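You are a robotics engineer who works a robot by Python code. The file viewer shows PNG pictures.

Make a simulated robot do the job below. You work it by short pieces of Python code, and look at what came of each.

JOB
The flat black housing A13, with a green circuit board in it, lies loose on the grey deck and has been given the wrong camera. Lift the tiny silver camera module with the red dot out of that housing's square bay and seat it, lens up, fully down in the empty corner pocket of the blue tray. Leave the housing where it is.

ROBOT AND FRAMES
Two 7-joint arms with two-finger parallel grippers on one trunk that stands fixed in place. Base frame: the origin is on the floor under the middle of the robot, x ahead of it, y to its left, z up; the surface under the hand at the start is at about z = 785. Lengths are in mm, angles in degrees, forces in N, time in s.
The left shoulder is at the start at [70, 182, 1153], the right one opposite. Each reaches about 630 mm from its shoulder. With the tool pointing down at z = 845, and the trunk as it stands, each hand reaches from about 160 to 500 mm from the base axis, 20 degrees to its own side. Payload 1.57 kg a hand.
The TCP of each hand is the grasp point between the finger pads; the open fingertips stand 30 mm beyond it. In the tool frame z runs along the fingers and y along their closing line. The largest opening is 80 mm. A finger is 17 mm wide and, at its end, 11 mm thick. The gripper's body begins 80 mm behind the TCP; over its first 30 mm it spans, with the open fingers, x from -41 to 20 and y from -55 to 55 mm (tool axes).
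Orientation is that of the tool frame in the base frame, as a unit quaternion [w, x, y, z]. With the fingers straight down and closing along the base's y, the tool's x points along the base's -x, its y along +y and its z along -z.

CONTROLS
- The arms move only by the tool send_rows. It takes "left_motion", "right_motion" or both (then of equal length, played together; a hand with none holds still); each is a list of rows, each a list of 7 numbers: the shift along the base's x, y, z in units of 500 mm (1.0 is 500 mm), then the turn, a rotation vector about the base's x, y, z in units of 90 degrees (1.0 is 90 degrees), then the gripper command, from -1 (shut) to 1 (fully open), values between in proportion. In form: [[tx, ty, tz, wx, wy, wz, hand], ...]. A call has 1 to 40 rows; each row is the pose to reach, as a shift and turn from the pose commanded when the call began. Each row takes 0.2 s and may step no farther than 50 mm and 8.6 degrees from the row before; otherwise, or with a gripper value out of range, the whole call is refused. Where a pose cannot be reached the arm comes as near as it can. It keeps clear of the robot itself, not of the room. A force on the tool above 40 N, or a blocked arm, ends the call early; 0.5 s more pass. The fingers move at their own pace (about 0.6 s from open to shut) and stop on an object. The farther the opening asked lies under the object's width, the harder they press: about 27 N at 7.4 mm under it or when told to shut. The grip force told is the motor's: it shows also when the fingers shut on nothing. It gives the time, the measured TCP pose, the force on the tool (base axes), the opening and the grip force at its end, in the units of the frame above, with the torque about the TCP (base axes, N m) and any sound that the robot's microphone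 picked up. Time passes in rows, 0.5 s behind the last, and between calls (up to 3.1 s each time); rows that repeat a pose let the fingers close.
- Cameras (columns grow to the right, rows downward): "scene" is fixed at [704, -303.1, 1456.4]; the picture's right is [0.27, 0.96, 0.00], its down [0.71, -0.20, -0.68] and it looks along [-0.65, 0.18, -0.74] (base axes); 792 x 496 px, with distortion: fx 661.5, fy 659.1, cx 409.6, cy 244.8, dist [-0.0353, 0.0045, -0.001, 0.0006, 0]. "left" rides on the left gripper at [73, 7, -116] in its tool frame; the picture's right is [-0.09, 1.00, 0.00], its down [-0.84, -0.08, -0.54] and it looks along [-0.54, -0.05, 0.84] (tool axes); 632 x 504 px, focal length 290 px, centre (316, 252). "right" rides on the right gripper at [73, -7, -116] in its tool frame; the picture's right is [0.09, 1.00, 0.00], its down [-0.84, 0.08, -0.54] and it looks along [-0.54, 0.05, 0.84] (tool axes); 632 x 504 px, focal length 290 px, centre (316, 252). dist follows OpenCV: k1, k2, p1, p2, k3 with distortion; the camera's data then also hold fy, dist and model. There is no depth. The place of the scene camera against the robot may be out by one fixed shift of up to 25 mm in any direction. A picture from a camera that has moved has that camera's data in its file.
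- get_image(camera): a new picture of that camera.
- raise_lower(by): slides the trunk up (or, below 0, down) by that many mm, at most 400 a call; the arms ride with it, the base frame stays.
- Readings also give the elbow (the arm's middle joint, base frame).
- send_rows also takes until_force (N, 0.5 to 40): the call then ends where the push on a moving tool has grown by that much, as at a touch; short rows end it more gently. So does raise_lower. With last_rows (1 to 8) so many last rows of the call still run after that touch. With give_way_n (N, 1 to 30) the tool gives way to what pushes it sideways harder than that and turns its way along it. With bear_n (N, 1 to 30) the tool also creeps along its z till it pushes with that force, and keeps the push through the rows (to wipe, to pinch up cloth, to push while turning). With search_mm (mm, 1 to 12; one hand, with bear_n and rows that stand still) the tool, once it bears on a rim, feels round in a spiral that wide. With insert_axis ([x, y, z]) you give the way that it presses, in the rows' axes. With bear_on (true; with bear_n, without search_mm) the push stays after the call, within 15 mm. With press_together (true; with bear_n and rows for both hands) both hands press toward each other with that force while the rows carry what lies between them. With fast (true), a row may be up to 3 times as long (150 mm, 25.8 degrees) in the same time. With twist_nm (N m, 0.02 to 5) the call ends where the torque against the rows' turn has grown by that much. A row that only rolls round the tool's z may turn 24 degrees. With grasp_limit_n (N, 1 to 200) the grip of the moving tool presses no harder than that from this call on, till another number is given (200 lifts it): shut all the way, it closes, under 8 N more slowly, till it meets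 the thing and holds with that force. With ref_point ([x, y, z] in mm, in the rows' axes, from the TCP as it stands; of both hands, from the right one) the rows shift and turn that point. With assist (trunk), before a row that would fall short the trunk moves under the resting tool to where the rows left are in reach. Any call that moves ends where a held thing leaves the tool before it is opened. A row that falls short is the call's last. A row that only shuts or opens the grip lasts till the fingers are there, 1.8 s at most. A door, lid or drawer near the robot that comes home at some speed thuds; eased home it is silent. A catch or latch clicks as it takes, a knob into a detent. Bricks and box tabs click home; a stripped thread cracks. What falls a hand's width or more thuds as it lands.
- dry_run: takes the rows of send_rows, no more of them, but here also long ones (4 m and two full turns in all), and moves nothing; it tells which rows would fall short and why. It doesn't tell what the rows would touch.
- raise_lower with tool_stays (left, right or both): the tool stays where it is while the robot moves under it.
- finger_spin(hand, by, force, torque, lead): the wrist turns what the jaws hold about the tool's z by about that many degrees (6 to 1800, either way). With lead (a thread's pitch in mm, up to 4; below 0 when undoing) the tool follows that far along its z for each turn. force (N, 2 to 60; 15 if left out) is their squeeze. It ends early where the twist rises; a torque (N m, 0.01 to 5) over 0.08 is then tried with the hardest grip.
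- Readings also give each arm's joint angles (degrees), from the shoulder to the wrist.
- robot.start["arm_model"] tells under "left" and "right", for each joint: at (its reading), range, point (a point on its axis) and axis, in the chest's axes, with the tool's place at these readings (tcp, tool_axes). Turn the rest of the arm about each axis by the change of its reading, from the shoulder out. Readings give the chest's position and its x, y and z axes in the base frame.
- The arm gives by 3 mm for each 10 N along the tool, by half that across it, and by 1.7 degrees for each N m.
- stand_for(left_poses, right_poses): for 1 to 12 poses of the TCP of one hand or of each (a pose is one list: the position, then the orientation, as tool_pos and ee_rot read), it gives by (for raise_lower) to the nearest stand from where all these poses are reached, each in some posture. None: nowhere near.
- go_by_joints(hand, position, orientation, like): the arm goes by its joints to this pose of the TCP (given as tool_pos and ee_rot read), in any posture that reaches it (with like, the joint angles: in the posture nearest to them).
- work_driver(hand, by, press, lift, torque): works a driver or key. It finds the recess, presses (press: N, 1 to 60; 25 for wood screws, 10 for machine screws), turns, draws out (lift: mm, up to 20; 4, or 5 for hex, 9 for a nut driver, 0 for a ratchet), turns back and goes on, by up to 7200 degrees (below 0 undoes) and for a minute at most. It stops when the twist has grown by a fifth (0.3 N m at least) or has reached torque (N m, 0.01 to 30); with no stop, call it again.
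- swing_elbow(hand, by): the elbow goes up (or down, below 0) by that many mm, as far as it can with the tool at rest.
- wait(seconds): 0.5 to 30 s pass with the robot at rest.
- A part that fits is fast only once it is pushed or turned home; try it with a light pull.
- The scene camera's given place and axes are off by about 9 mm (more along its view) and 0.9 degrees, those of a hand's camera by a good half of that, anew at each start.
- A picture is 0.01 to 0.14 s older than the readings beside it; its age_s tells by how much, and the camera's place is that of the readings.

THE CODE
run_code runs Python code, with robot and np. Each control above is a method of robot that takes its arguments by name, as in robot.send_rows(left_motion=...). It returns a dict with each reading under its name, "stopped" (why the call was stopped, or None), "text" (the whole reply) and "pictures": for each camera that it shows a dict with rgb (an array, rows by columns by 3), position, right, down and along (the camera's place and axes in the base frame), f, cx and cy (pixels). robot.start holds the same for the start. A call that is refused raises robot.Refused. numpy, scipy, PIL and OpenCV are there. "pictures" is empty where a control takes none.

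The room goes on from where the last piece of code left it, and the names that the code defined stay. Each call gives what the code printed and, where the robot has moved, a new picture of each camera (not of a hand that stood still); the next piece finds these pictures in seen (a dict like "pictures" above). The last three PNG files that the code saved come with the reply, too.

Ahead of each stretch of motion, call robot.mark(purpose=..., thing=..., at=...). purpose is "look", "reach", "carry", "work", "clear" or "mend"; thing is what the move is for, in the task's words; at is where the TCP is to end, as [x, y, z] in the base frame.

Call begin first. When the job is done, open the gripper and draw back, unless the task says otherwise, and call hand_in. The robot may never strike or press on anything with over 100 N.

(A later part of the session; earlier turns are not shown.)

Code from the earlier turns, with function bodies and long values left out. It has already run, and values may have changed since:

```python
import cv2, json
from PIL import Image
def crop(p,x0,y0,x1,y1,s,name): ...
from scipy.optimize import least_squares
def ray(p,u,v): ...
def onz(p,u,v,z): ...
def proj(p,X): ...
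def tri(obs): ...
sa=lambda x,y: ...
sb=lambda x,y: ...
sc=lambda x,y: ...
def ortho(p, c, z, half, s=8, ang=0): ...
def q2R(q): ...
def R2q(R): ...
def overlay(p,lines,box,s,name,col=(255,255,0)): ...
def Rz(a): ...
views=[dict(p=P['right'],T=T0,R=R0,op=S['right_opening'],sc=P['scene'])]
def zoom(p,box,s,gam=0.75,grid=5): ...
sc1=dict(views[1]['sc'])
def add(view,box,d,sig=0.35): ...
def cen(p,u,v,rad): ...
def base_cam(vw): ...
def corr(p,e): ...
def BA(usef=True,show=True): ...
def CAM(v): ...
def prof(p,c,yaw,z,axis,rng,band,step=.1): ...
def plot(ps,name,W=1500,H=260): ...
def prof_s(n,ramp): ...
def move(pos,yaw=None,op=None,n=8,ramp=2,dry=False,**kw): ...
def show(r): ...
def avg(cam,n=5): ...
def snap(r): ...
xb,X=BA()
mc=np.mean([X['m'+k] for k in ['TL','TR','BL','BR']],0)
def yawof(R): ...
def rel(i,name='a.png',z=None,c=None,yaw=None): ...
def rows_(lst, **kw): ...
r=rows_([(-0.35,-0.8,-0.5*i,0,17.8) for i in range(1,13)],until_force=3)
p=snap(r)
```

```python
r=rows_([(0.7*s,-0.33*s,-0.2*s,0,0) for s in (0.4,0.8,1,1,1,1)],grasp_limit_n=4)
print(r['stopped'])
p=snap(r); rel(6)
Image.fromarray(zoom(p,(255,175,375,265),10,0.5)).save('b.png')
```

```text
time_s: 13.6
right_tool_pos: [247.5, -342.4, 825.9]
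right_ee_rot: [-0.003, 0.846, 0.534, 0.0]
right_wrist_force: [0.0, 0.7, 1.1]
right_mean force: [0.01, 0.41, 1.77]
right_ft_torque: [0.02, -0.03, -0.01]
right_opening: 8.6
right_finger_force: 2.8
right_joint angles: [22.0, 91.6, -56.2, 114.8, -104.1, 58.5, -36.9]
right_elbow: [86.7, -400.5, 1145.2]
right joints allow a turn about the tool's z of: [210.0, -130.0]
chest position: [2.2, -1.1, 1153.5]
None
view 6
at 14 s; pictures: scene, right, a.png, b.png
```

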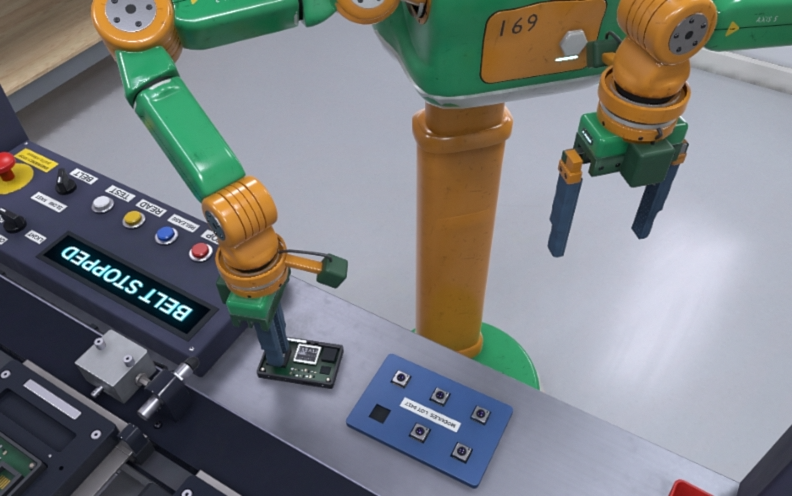

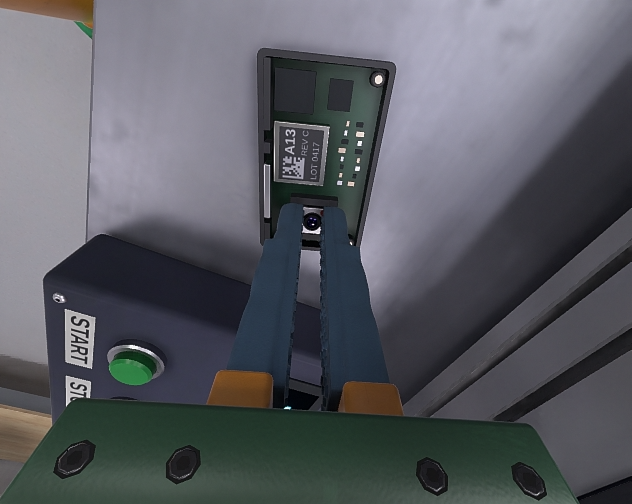

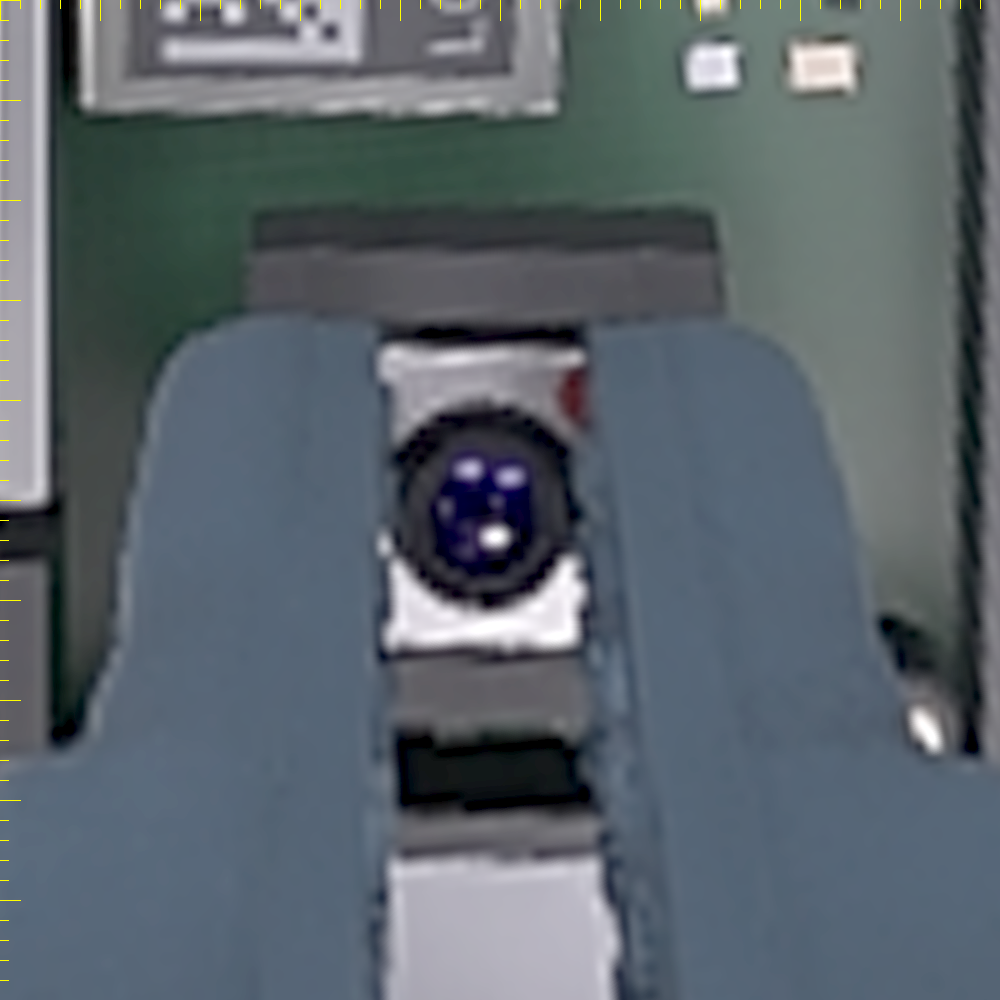

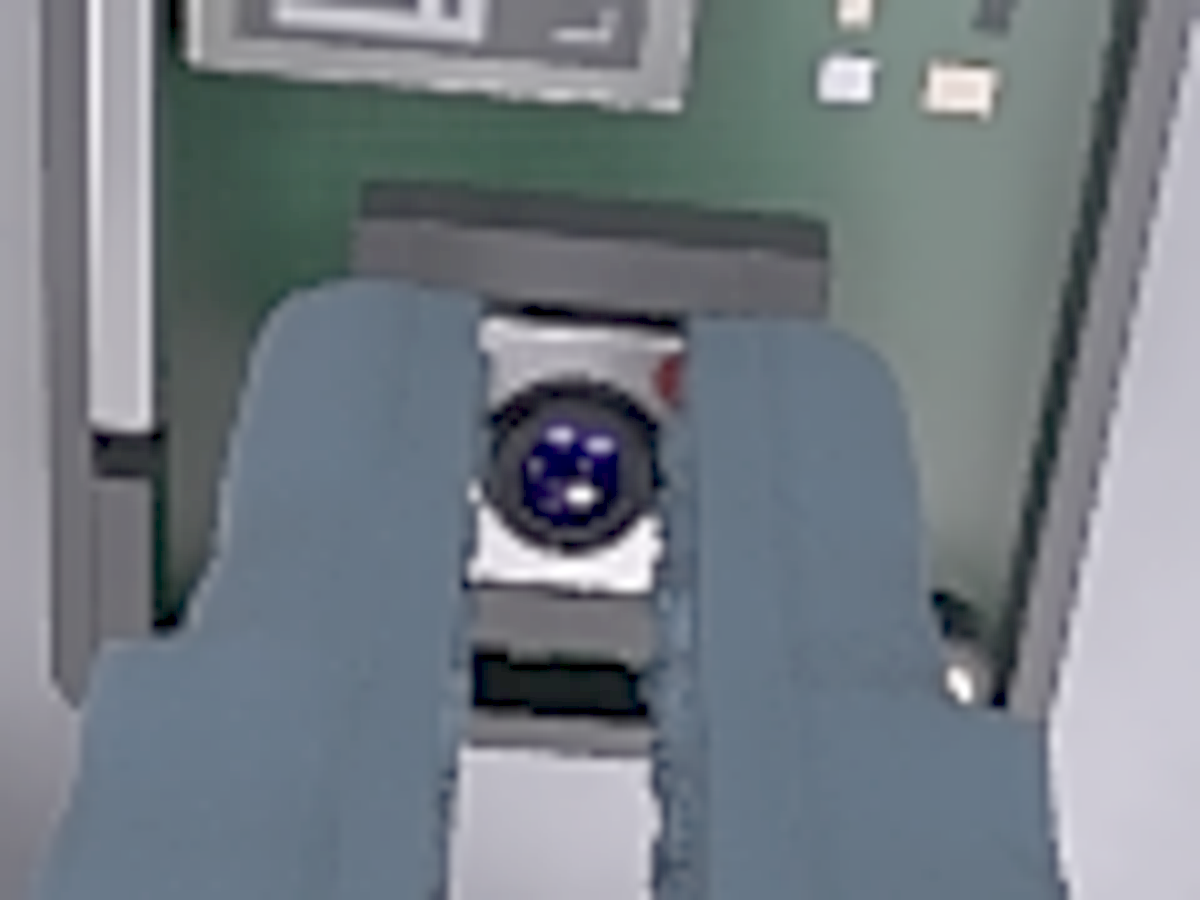

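```python
q=avg('right'); s2=avg('scene')
Image.fromarray(np.hstack([zoom(views[6]['p'],(280,185,350,260),10,0.5),zoom(q,(280,185,350,260),10,0.5)])).save('a.png')
Image.fromarray(np.vstack([np.hstack([zoom(a,(245,320,355,400),7,0.6) for a in (sc1,views[4]['sc'])]),np.hstack([zoom(a,(245,320,355,400),7,0.6) for a in (views[5]['sc'],s2)])])).save('b.png')
for a in (sc1,views[4]['sc'],views[5]['sc'],s2): print(np.array(cen(a,327.4,379.2,3.5)))
for a in (views[4]['p'],views[5]['p'],views[6]['p'],q): print(np.array(cen(a,377,81,8)),np.array(cen(a,61,298,10)))
```

```text
[327.42 379.02]
[327.41 379.02]
[327.44 379.01]
[327.51 378.86]
[376.48  82.81] [ 62.17 297.5 ]
[380.09  80.03] [ 59.71 298.83]
[378.21  79.17] [ 58.49 297.77]
[378.21  79.16] [ 58.5  297.78]
at 14 s; pictures: a.png, b.png
```

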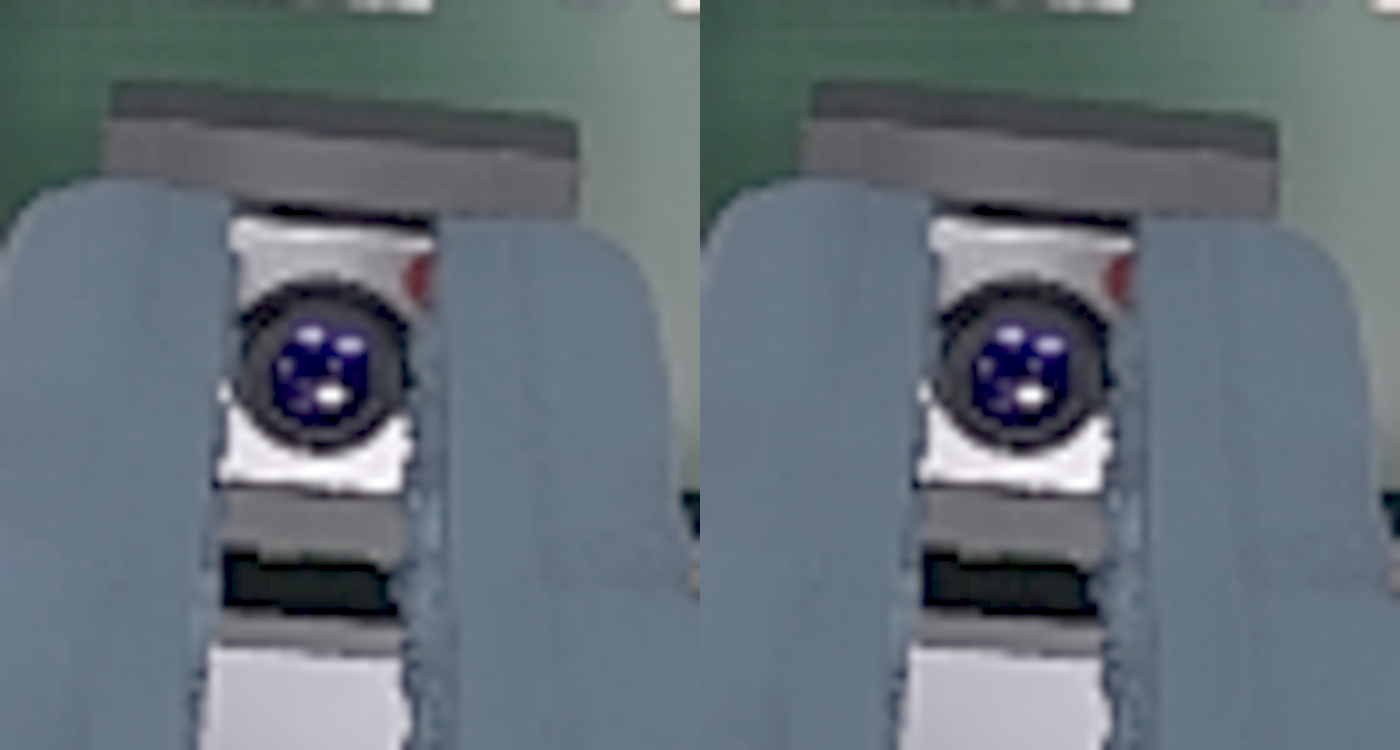

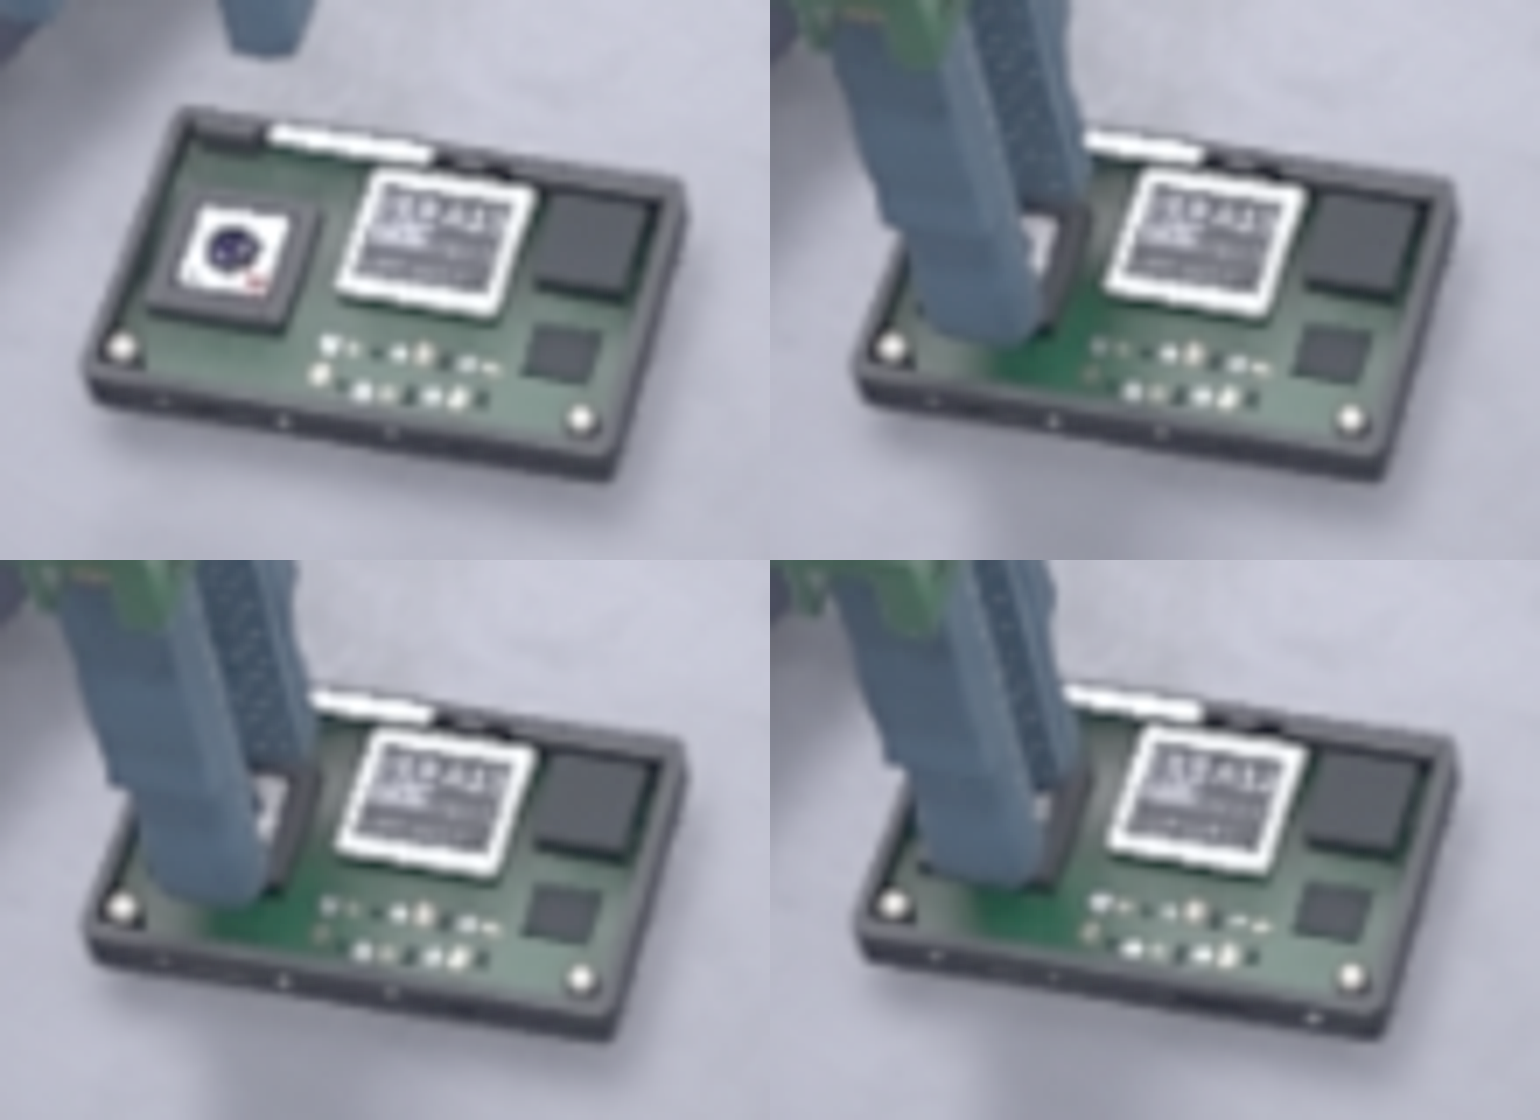

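```python
robot.mark(purpose='carry',thing='camera module with the red dot',at=[247.5,-342,846])
r=rows_([(0,0,z,0,0) for z in (1,2.2,3.7,5.5,8,12,16.5,20)])
print(r['stopped'])
p=snap(r)
Image.fromarray(zoom(p,(255,160,375,265),10,0.5)).save('a.png')
Image.fromarray(zoom(views[-1]['sc'],(235,310,355,400),9,0.6)).save('b.png')
```

```text
time_s: 15.5
right_tool_pos: [249.8, -341.4, 843.9]
right_ee_rot: [-0.002, 0.846, 0.534, 0.001]
right_wrist_force: [-0.1, 0.8, 0.1]
right_ft_torque: [0.05, 0.02, -0.01]
right_opening: 8.6
right_finger_force: 3.0
right_joint angles: [23.6, 94.3, -54.3, 117.2, -101.1, 61.1, -37.3]
right_elbow: [81.9, -401.4, 1155.9]
right joints allow a turn about the tool's z of: [210.0, -130.0]
chest position: [2.2, -1.4, 1153.5]
None
view 7
at 16 s; pictures: scene, right, a.png, b.png
```

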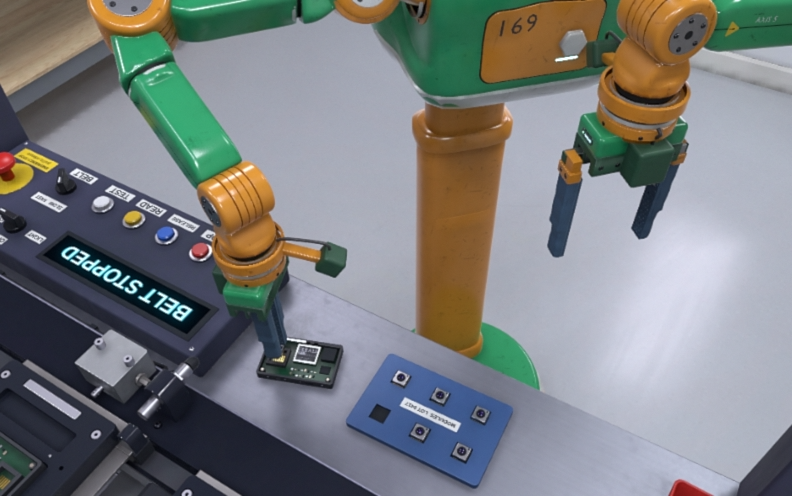

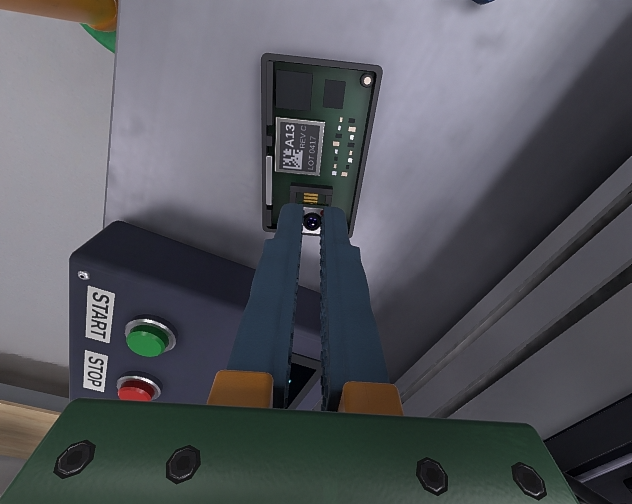

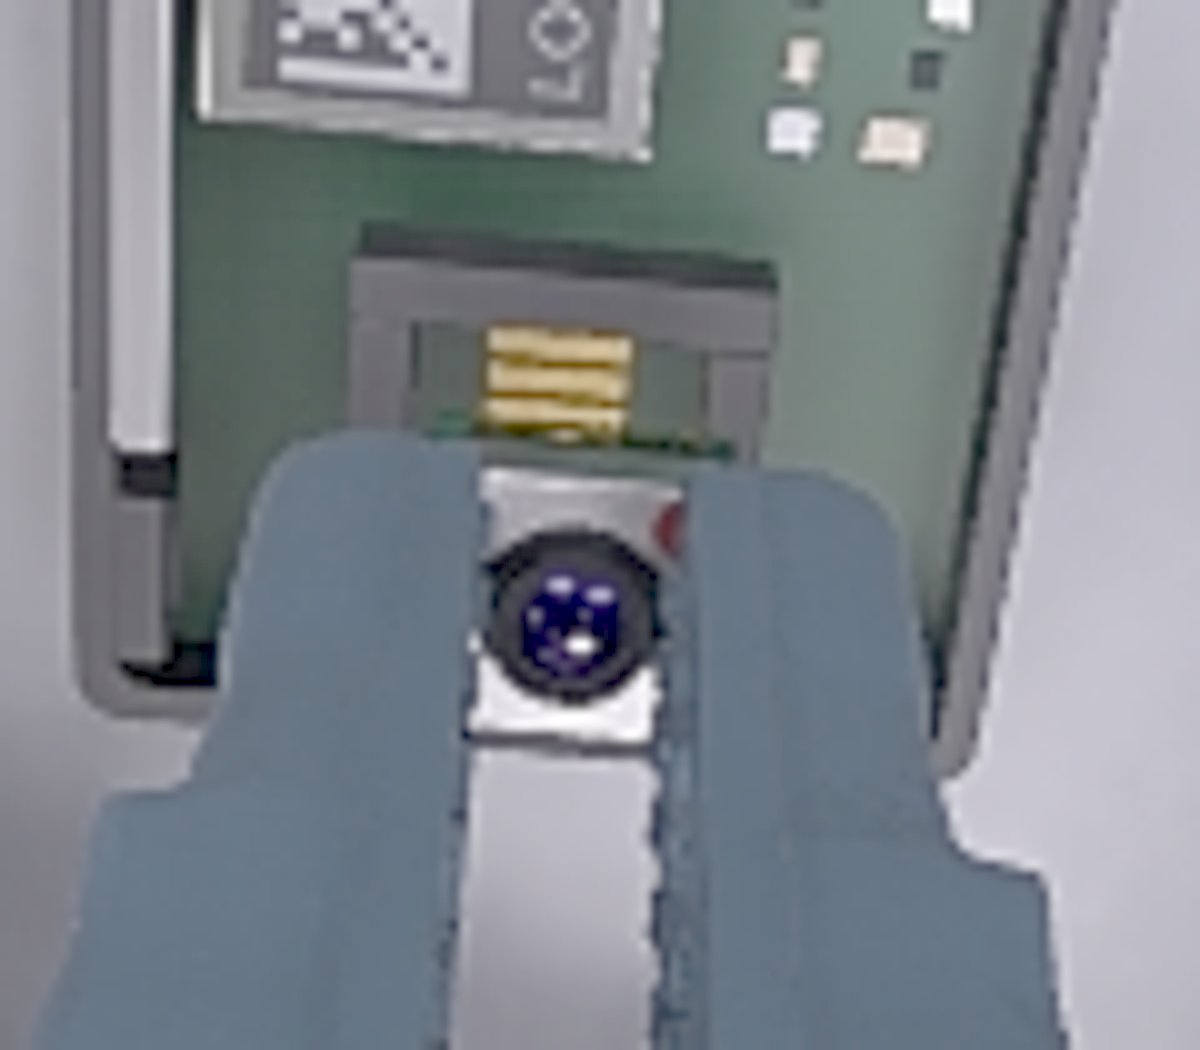

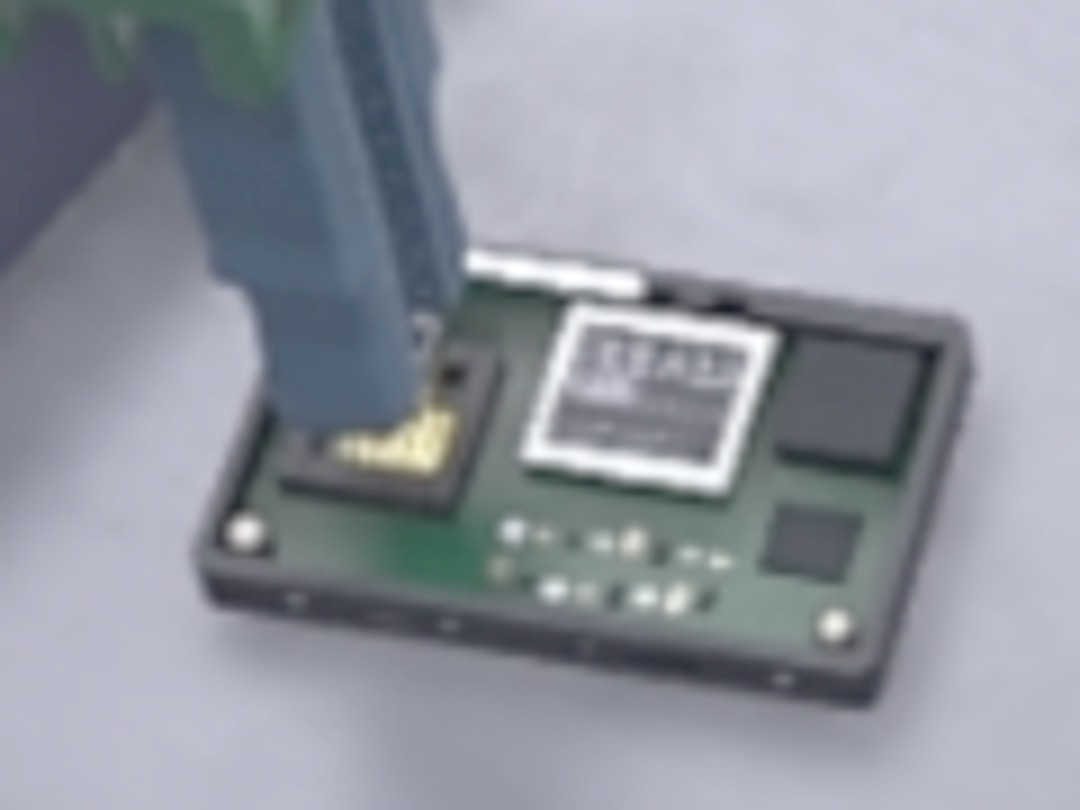

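```python
robot.mark(purpose='carry',thing='camera module with the red dot',at=[350.5,-244,829.5])
ss=prof_s(13,4)
lst=[(102.5*s,97.6*s,6*np.sin(np.pi*s)-7*s**3,-17.8*s,0) for s in ss]
r=rows_(lst)
print(r['stopped'])
p=snap(r)
Image.fromarray(zoom(p,(255,160,375,265),10,0.6)).save('a.png')
Image.fromarray(zoom(views[-1]['sc'],(330,350,450,450),9,0.6)).save('b.png')
Image.fromarray(zoom(p,(150,0,420,290),5,0.7)).save('c.png')
```

```text
time_s: 18.6
right_tool_pos: [349.6, -244.7, 837.0]
right_ee_rot: [-0.001, 0.917, 0.398, -0.002]
right_wrist_force: [-0.5, -0.7, 0.5]
right_ft_torque: [0.03, 0.0, -0.01]
right_opening: 7.9
right_finger_force: 17.0
right_joint angles: [41.1, 53.9, -51.5, 100.7, -116.6, 91.2, -9.8]
right_elbow: [177.1, -349.8, 1057.3]
right joints allow a turn about the tool's z of: [200.0, -160.0]
chest position: [2.5, -0.7, 1153.0]
None
view 8
at 19 s; pictures: scene, right, a.png, b.png, c.png
```

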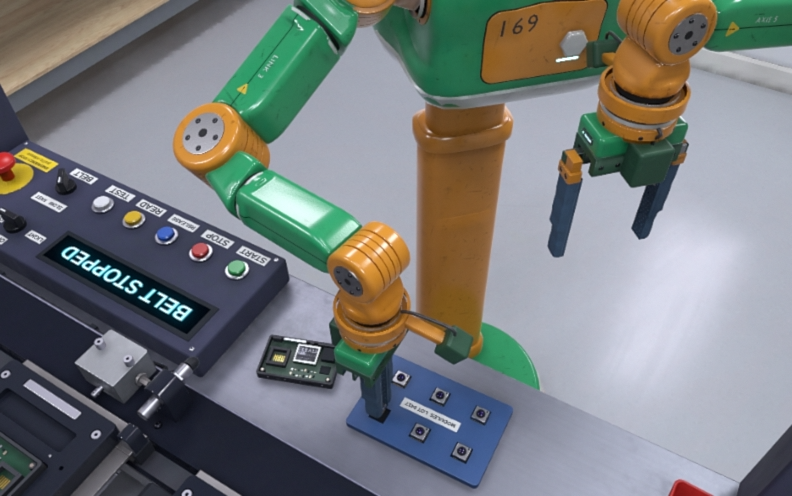

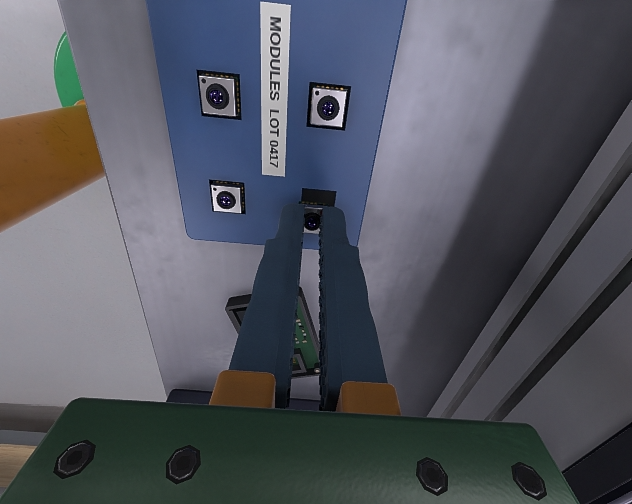

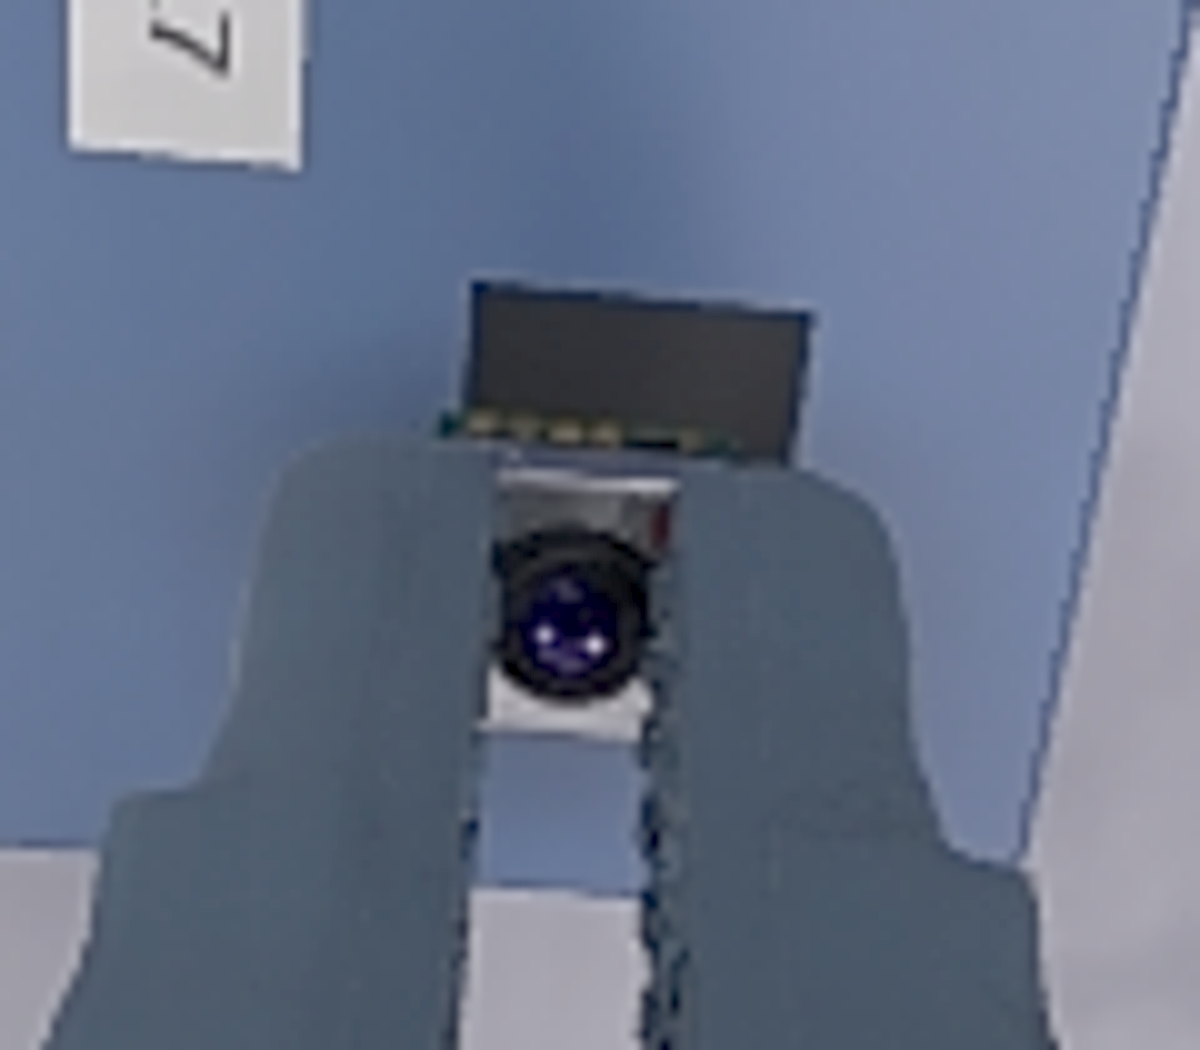

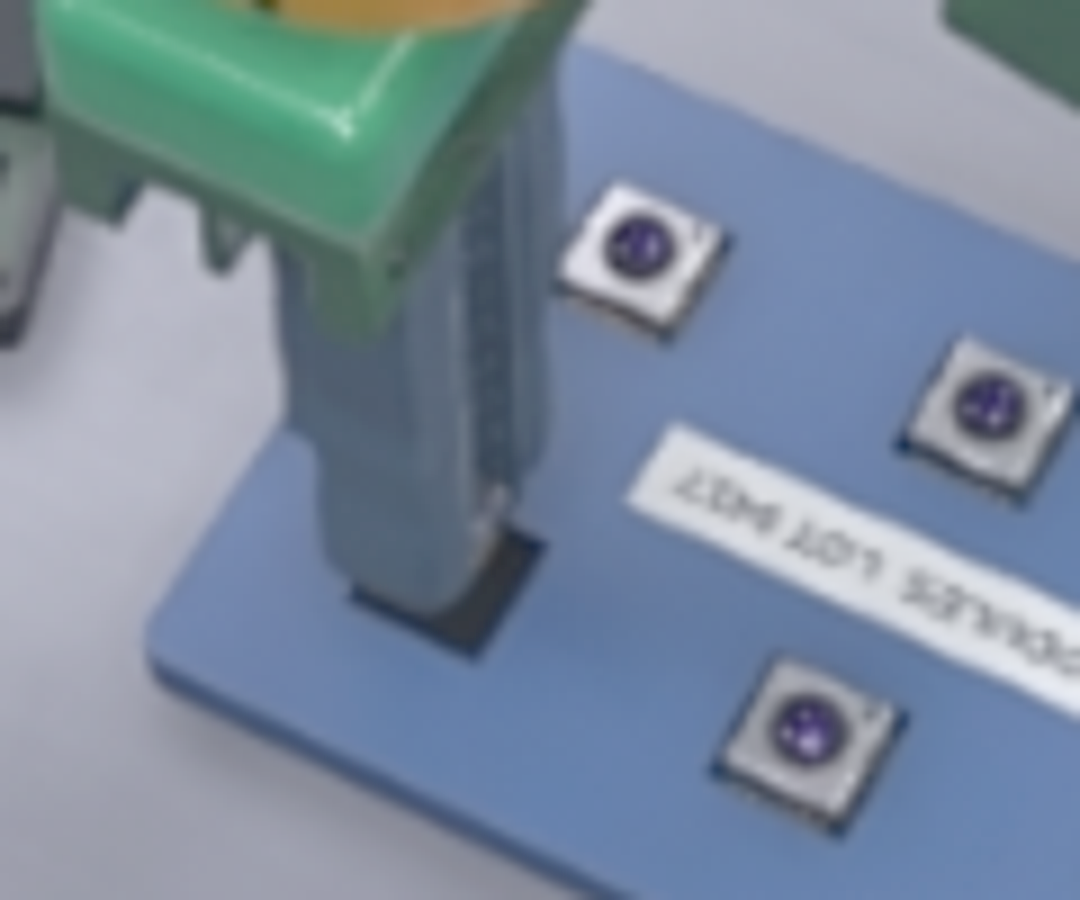

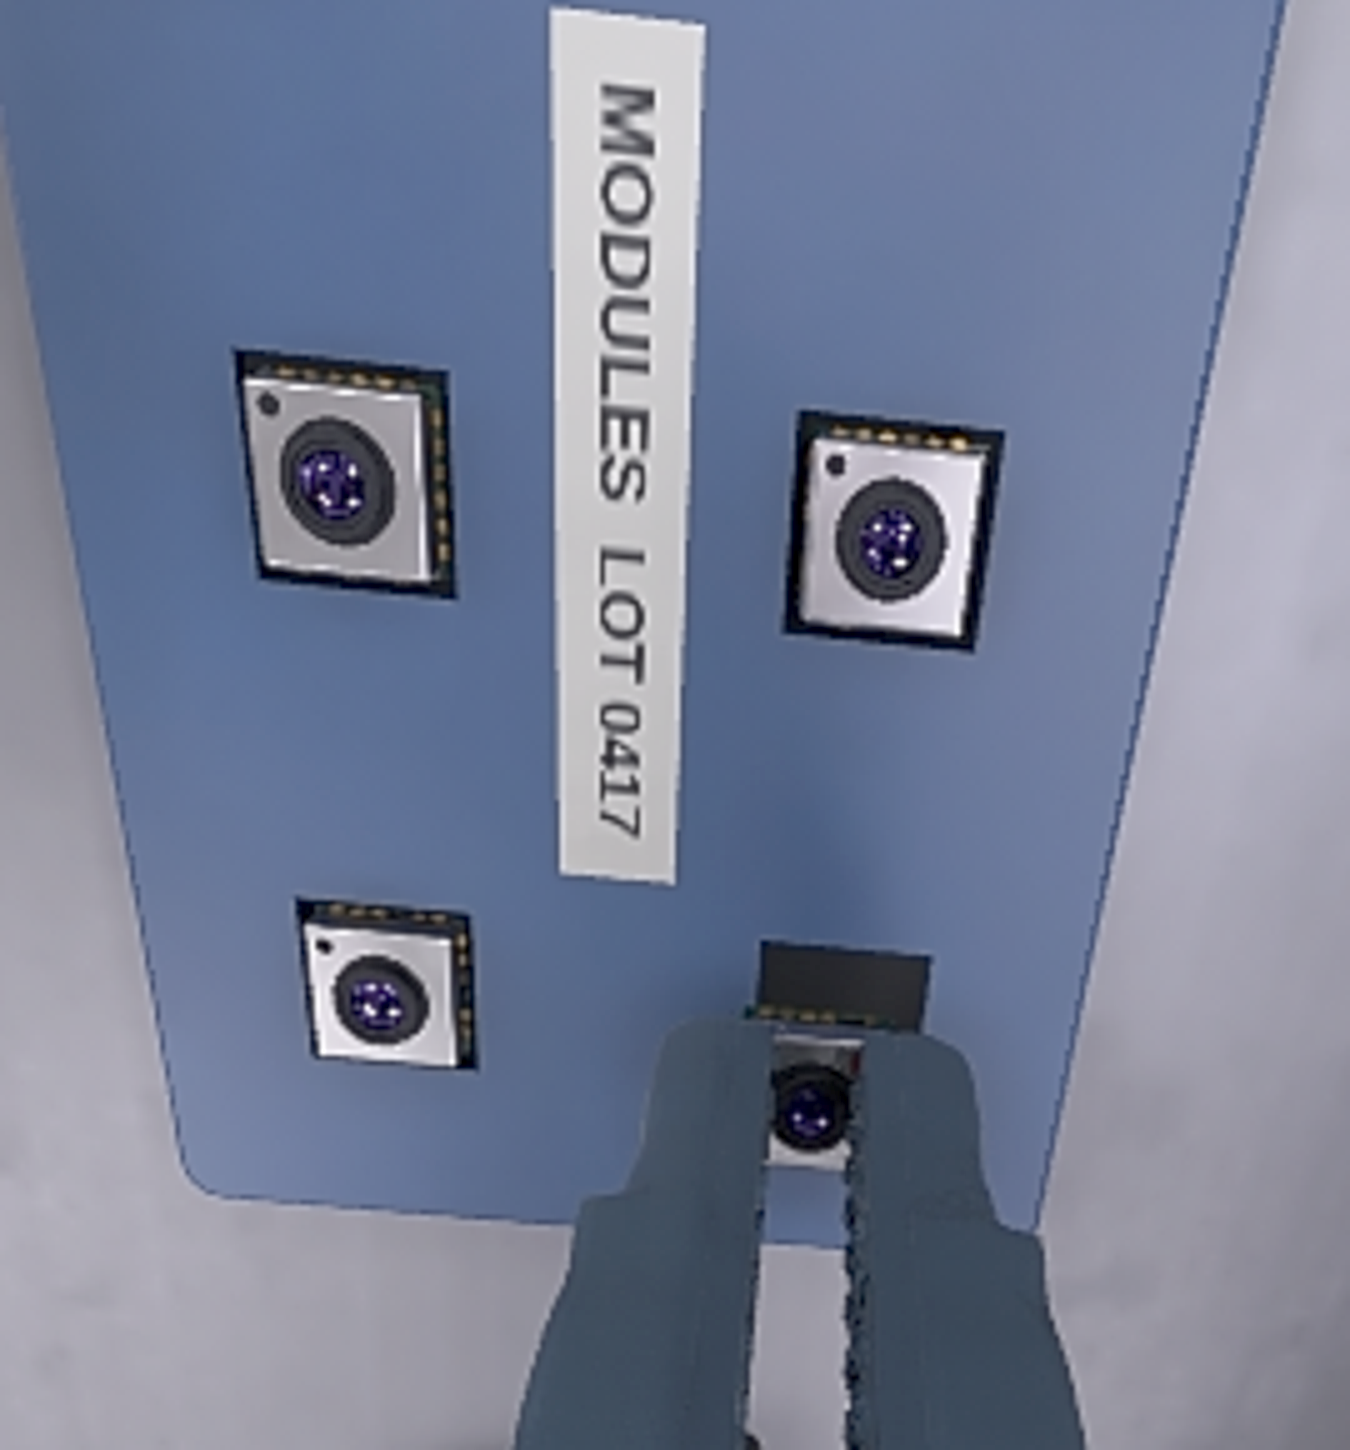

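```python
def pix(box,d):
    x0,y0,s=box; return {k:(x0+(x+.5)/s-.5,y0+(y+.5)/s-.5) for k,(x,y) in d.items()}
def pnp(i,d):
    c=CAM('r%d'%i); K=list(d)
    f=lambda e:np.r_[((proj(corr(c,e),np.array([X[k] for k in K]))-np.array([d[k] for k in K]))/0.4).ravel(),e/[3,3,3,.25,.25,.5]]
    s=least_squares(f,np.zeros(6)); print('pnp',i,s.x,'rms px',0.4*np.sqrt(np.mean(s.fun[:-6]**2))); return corr(c,s.x)
d8={**pix((150,0,5),dict(lb=(551,7),lc=(706,24),m1=(381,999),m2=(338,481),m4=(891,540))),**pix((255,160,10),dict(la=(69,150),ld=(301,171),pB=(472,281),pC=(816,313)))}
c8=pnp(8,d8)
d4={**pix((255,175,10),dict(mTR=(440,318),mBR=(735,340),mBL=(704,598),mTL=(428,575),bTR=(360,230),bBR=(822,268),sTL=(187,77),sBL=(686,125),c1=(840,90),c2=(952,100),red=(686,381),dot=(669,564))),'scR':(376.48,82.81)}
c4=pnp(4,d4)
d6={**pix((255,175,10),dict(bTR=(355,217),bBR=(831,257),sTL=(186,66),sBL=(685,109),c1=(846,80),c2=(959,89))),'scR':(378.21,79.17)}
c6=pnp(6,d6)
print('cam height over module top',c4['position'][2]-mc[2],c6['position'][2]-mc[2])
hcam=c6['position'][2]-mc[2]
pc=np.mean([X['p'+k] for k in 'ABCD'],0); ty=-42.9
ztop=c8['position'][2]-hcam; print('module top over tray',ztop-pc[2])
def trayxy(Xp): return Rz(-ty)@(Xp-pc)
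m=pix((255,160,10),dict(lens=(574,616),n1=(510,470),n2=(675,483),f1=(490,729),f2=(640,743)))
for k,(u,v) in m.items(): print(k,trayxy(onz(c8,u,v,ztop+(0.3 if k=='lens' else 0))))
m=pix((255,160,10),dict(subL=(440,412),subR=(742,438)))
for k,(u,v) in m.items(): print(k,trayxy(onz(c8,u,v,ztop-5.5)))
def og(c,z,half=20):
    im=(255*(ortho(c,pc,z,half,20,ty-90)/255.)**.55).astype(np.uint8); h=half*20
    for w,col in((9.1,(255,255,0)),(7.6,(255,0,0))): cv2.rectangle(im,(int(h-w*20),int(h-w*20)),(int(h+w*20),int(h+w*20)),col,1)
    return im
Image.fromarray(np.hstack([og(c8,pc[2]),og(c8,ztop)])).save('a.png')
```

```text
pnp 8 [-0.88  3.78 -1.88  0.29 -0.07 -0.16] rms px 0.4325859685344017
pnp 4 [ 0.32  1.28 -1.53  0.05 -0.04 -0.03] rms px 0.22044899043648947
pnp 6 [ 0.64  0.86 -0.5   0.01  0.03 -0.2 ] rms px 0.18942305342633906
cam height over module top 137.2902270617708 135.58977466575402
module top over tray 14.139278631535149
lens [-2.24 -3.13 14.44]
n1 [-6.17  4.64 14.14]
n2 [ 2.22  4.73 14.14]
f1 [ -6.13 -10.45  14.14]
f2 [  1.94 -10.54  14.14]
subL [-10.05   5.06   8.64]
subR [5.78 5.11 8.64]
at 19 s; pictures: a.png
```

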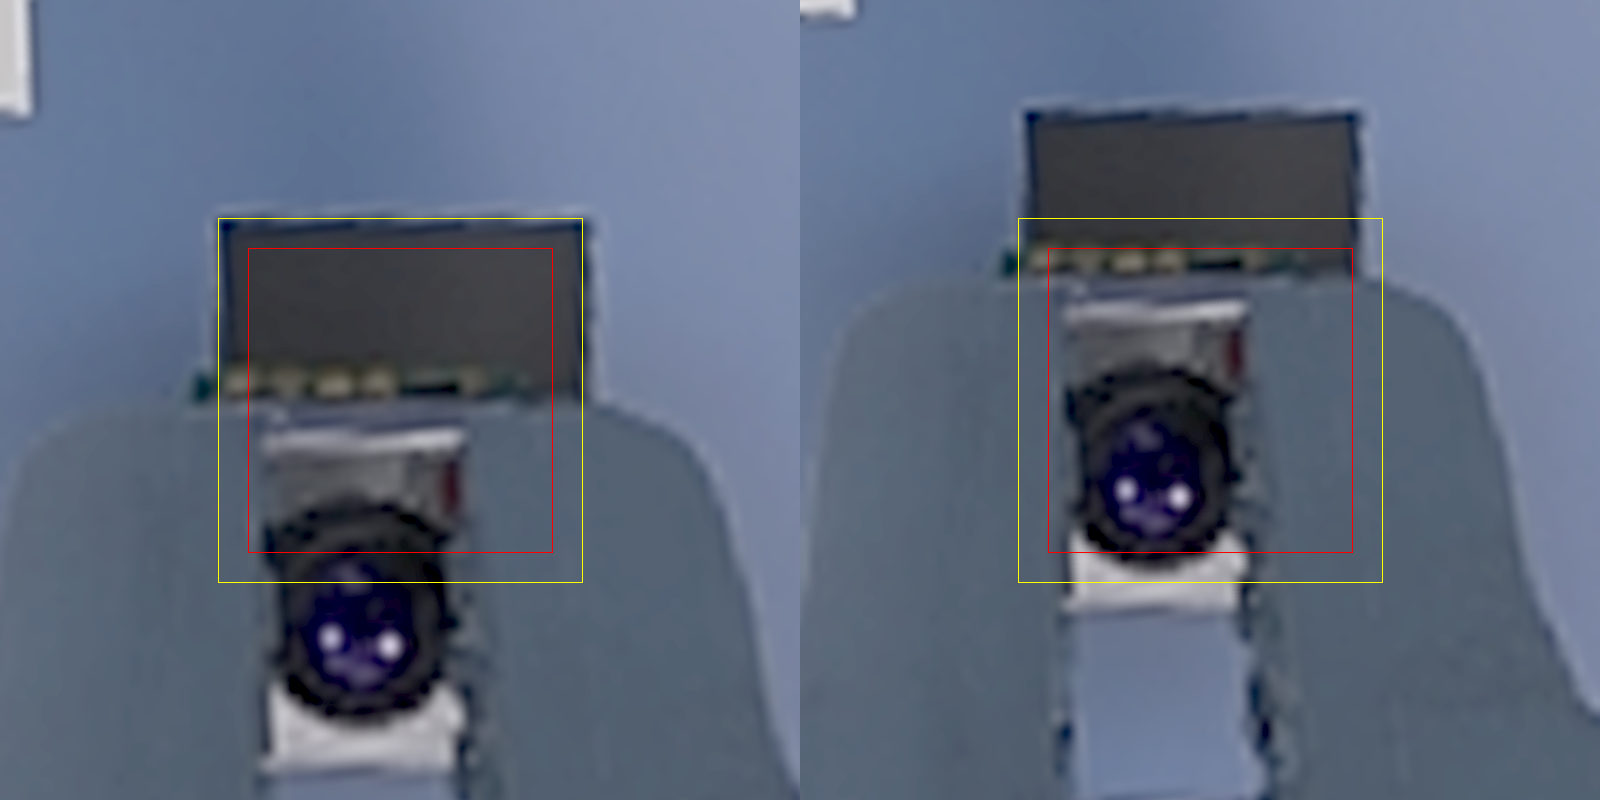

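```python
dv=Rz(ty)@[2.35,2.95,0]
r=rows_([(dv[0]*a,dv[1]*a,-z,0,0) for a,z in ((.4,1.2),(.8,3),(1,4.8),(1,5.8))],until_force=4)
print(r['stopped'])
p=snap(r)
def track(i,ref,cref):
    # camera pose of view i from the tray's flat top, matched against view ref
    c=CAM('r%d'%i); out={}
    K=['la','lb','lc','ld','m1','m2','m4']
    for k in K:
        a=ortho(cref,X[k],X[k][2],4.5 if k[0]=='m' else 2,10,ty); b=ortho(c,X[k],X[k][2],(4.5 if k[0]=='m' else 2)+6,10,ty)
        Rm=cv2.matchTemplate(b,a,cv2.TM_CCOEFF_NORMED); _,mx,_,(x,y)=cv2.minMaxLoc(Rm)
        uv=proj(c,X[k]+Rz(ty)@[(y-60)/10,(x-60)/10,0])[0]
        if mx>.8 and uv[1]>1.5: out[k]=uv
        print(k,round(mx,2),uv)
    return out
d9=track(9,8,c8); c9=pnp(9,d9)
def report(c):
    zt=c['position'][2]-hcam
    m=pix((255,160,10),dict(lens=(574,616),n1=(510,470),n2=(675,483),f1=(490,729),f2=(640,743)))
    for k,(u,v) in m.items(): print(k,trayxy(onz(c,u,v,zt+(0.3 if k=='lens' else 0))))
    Image.fromarray(np.hstack([og(c,pc[2]),og(c,zt)])).save('a.png')
    Image.fromarray(zoom(c,(255,160,375,265),10,0.6)).save('b.png')
report(c9)
```

```text
time_s: 19.6
right_tool_pos: [355.1, -242.2, 832.5]
right_ee_rot: [-0.001, 0.917, 0.398, -0.002]
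right_wrist_force: [-0.6, 0.1, -0.5]
right_ft_torque: [-0.01, 0.02, -0.03]
right_opening: 7.9
right_finger_force: 17.6
right_joint angles: [41.5, 52.4, -52.0, 98.2, -117.4, 90.5, -10.9]
right_elbow: [176.2, -345.4, 1054.6]
right joints allow a turn about the tool's z of: [200.0, -160.0]
chest position: [2.6, -0.7, 1153.0]
None
view 9
la 1.0 [253.68 184.  ]
lb 0.85 [226.9    0.42]
lc 0.8 [280.87  13.8 ]
ld 0.98 [277.07 186.3 ]
m1 0.91 [217.69 209.9 ]
m2 0.85 [207.68 107.33]
m4 0.85 [319.38 118.79]
pnp 9 [-1.31  3.71 -3.2   0.   -0.01 -0.13] rms px 0.11342650523058856
lens [1.12 0.8  9.49]
n1 [-2.81  8.59  9.19]
n2 [5.59 8.68 9.19]
f1 [-2.76 -6.54  9.19]
f2 [ 5.32 -6.62  9.19]
at 20 s; pictures: scene, right, a.png, b.png
```

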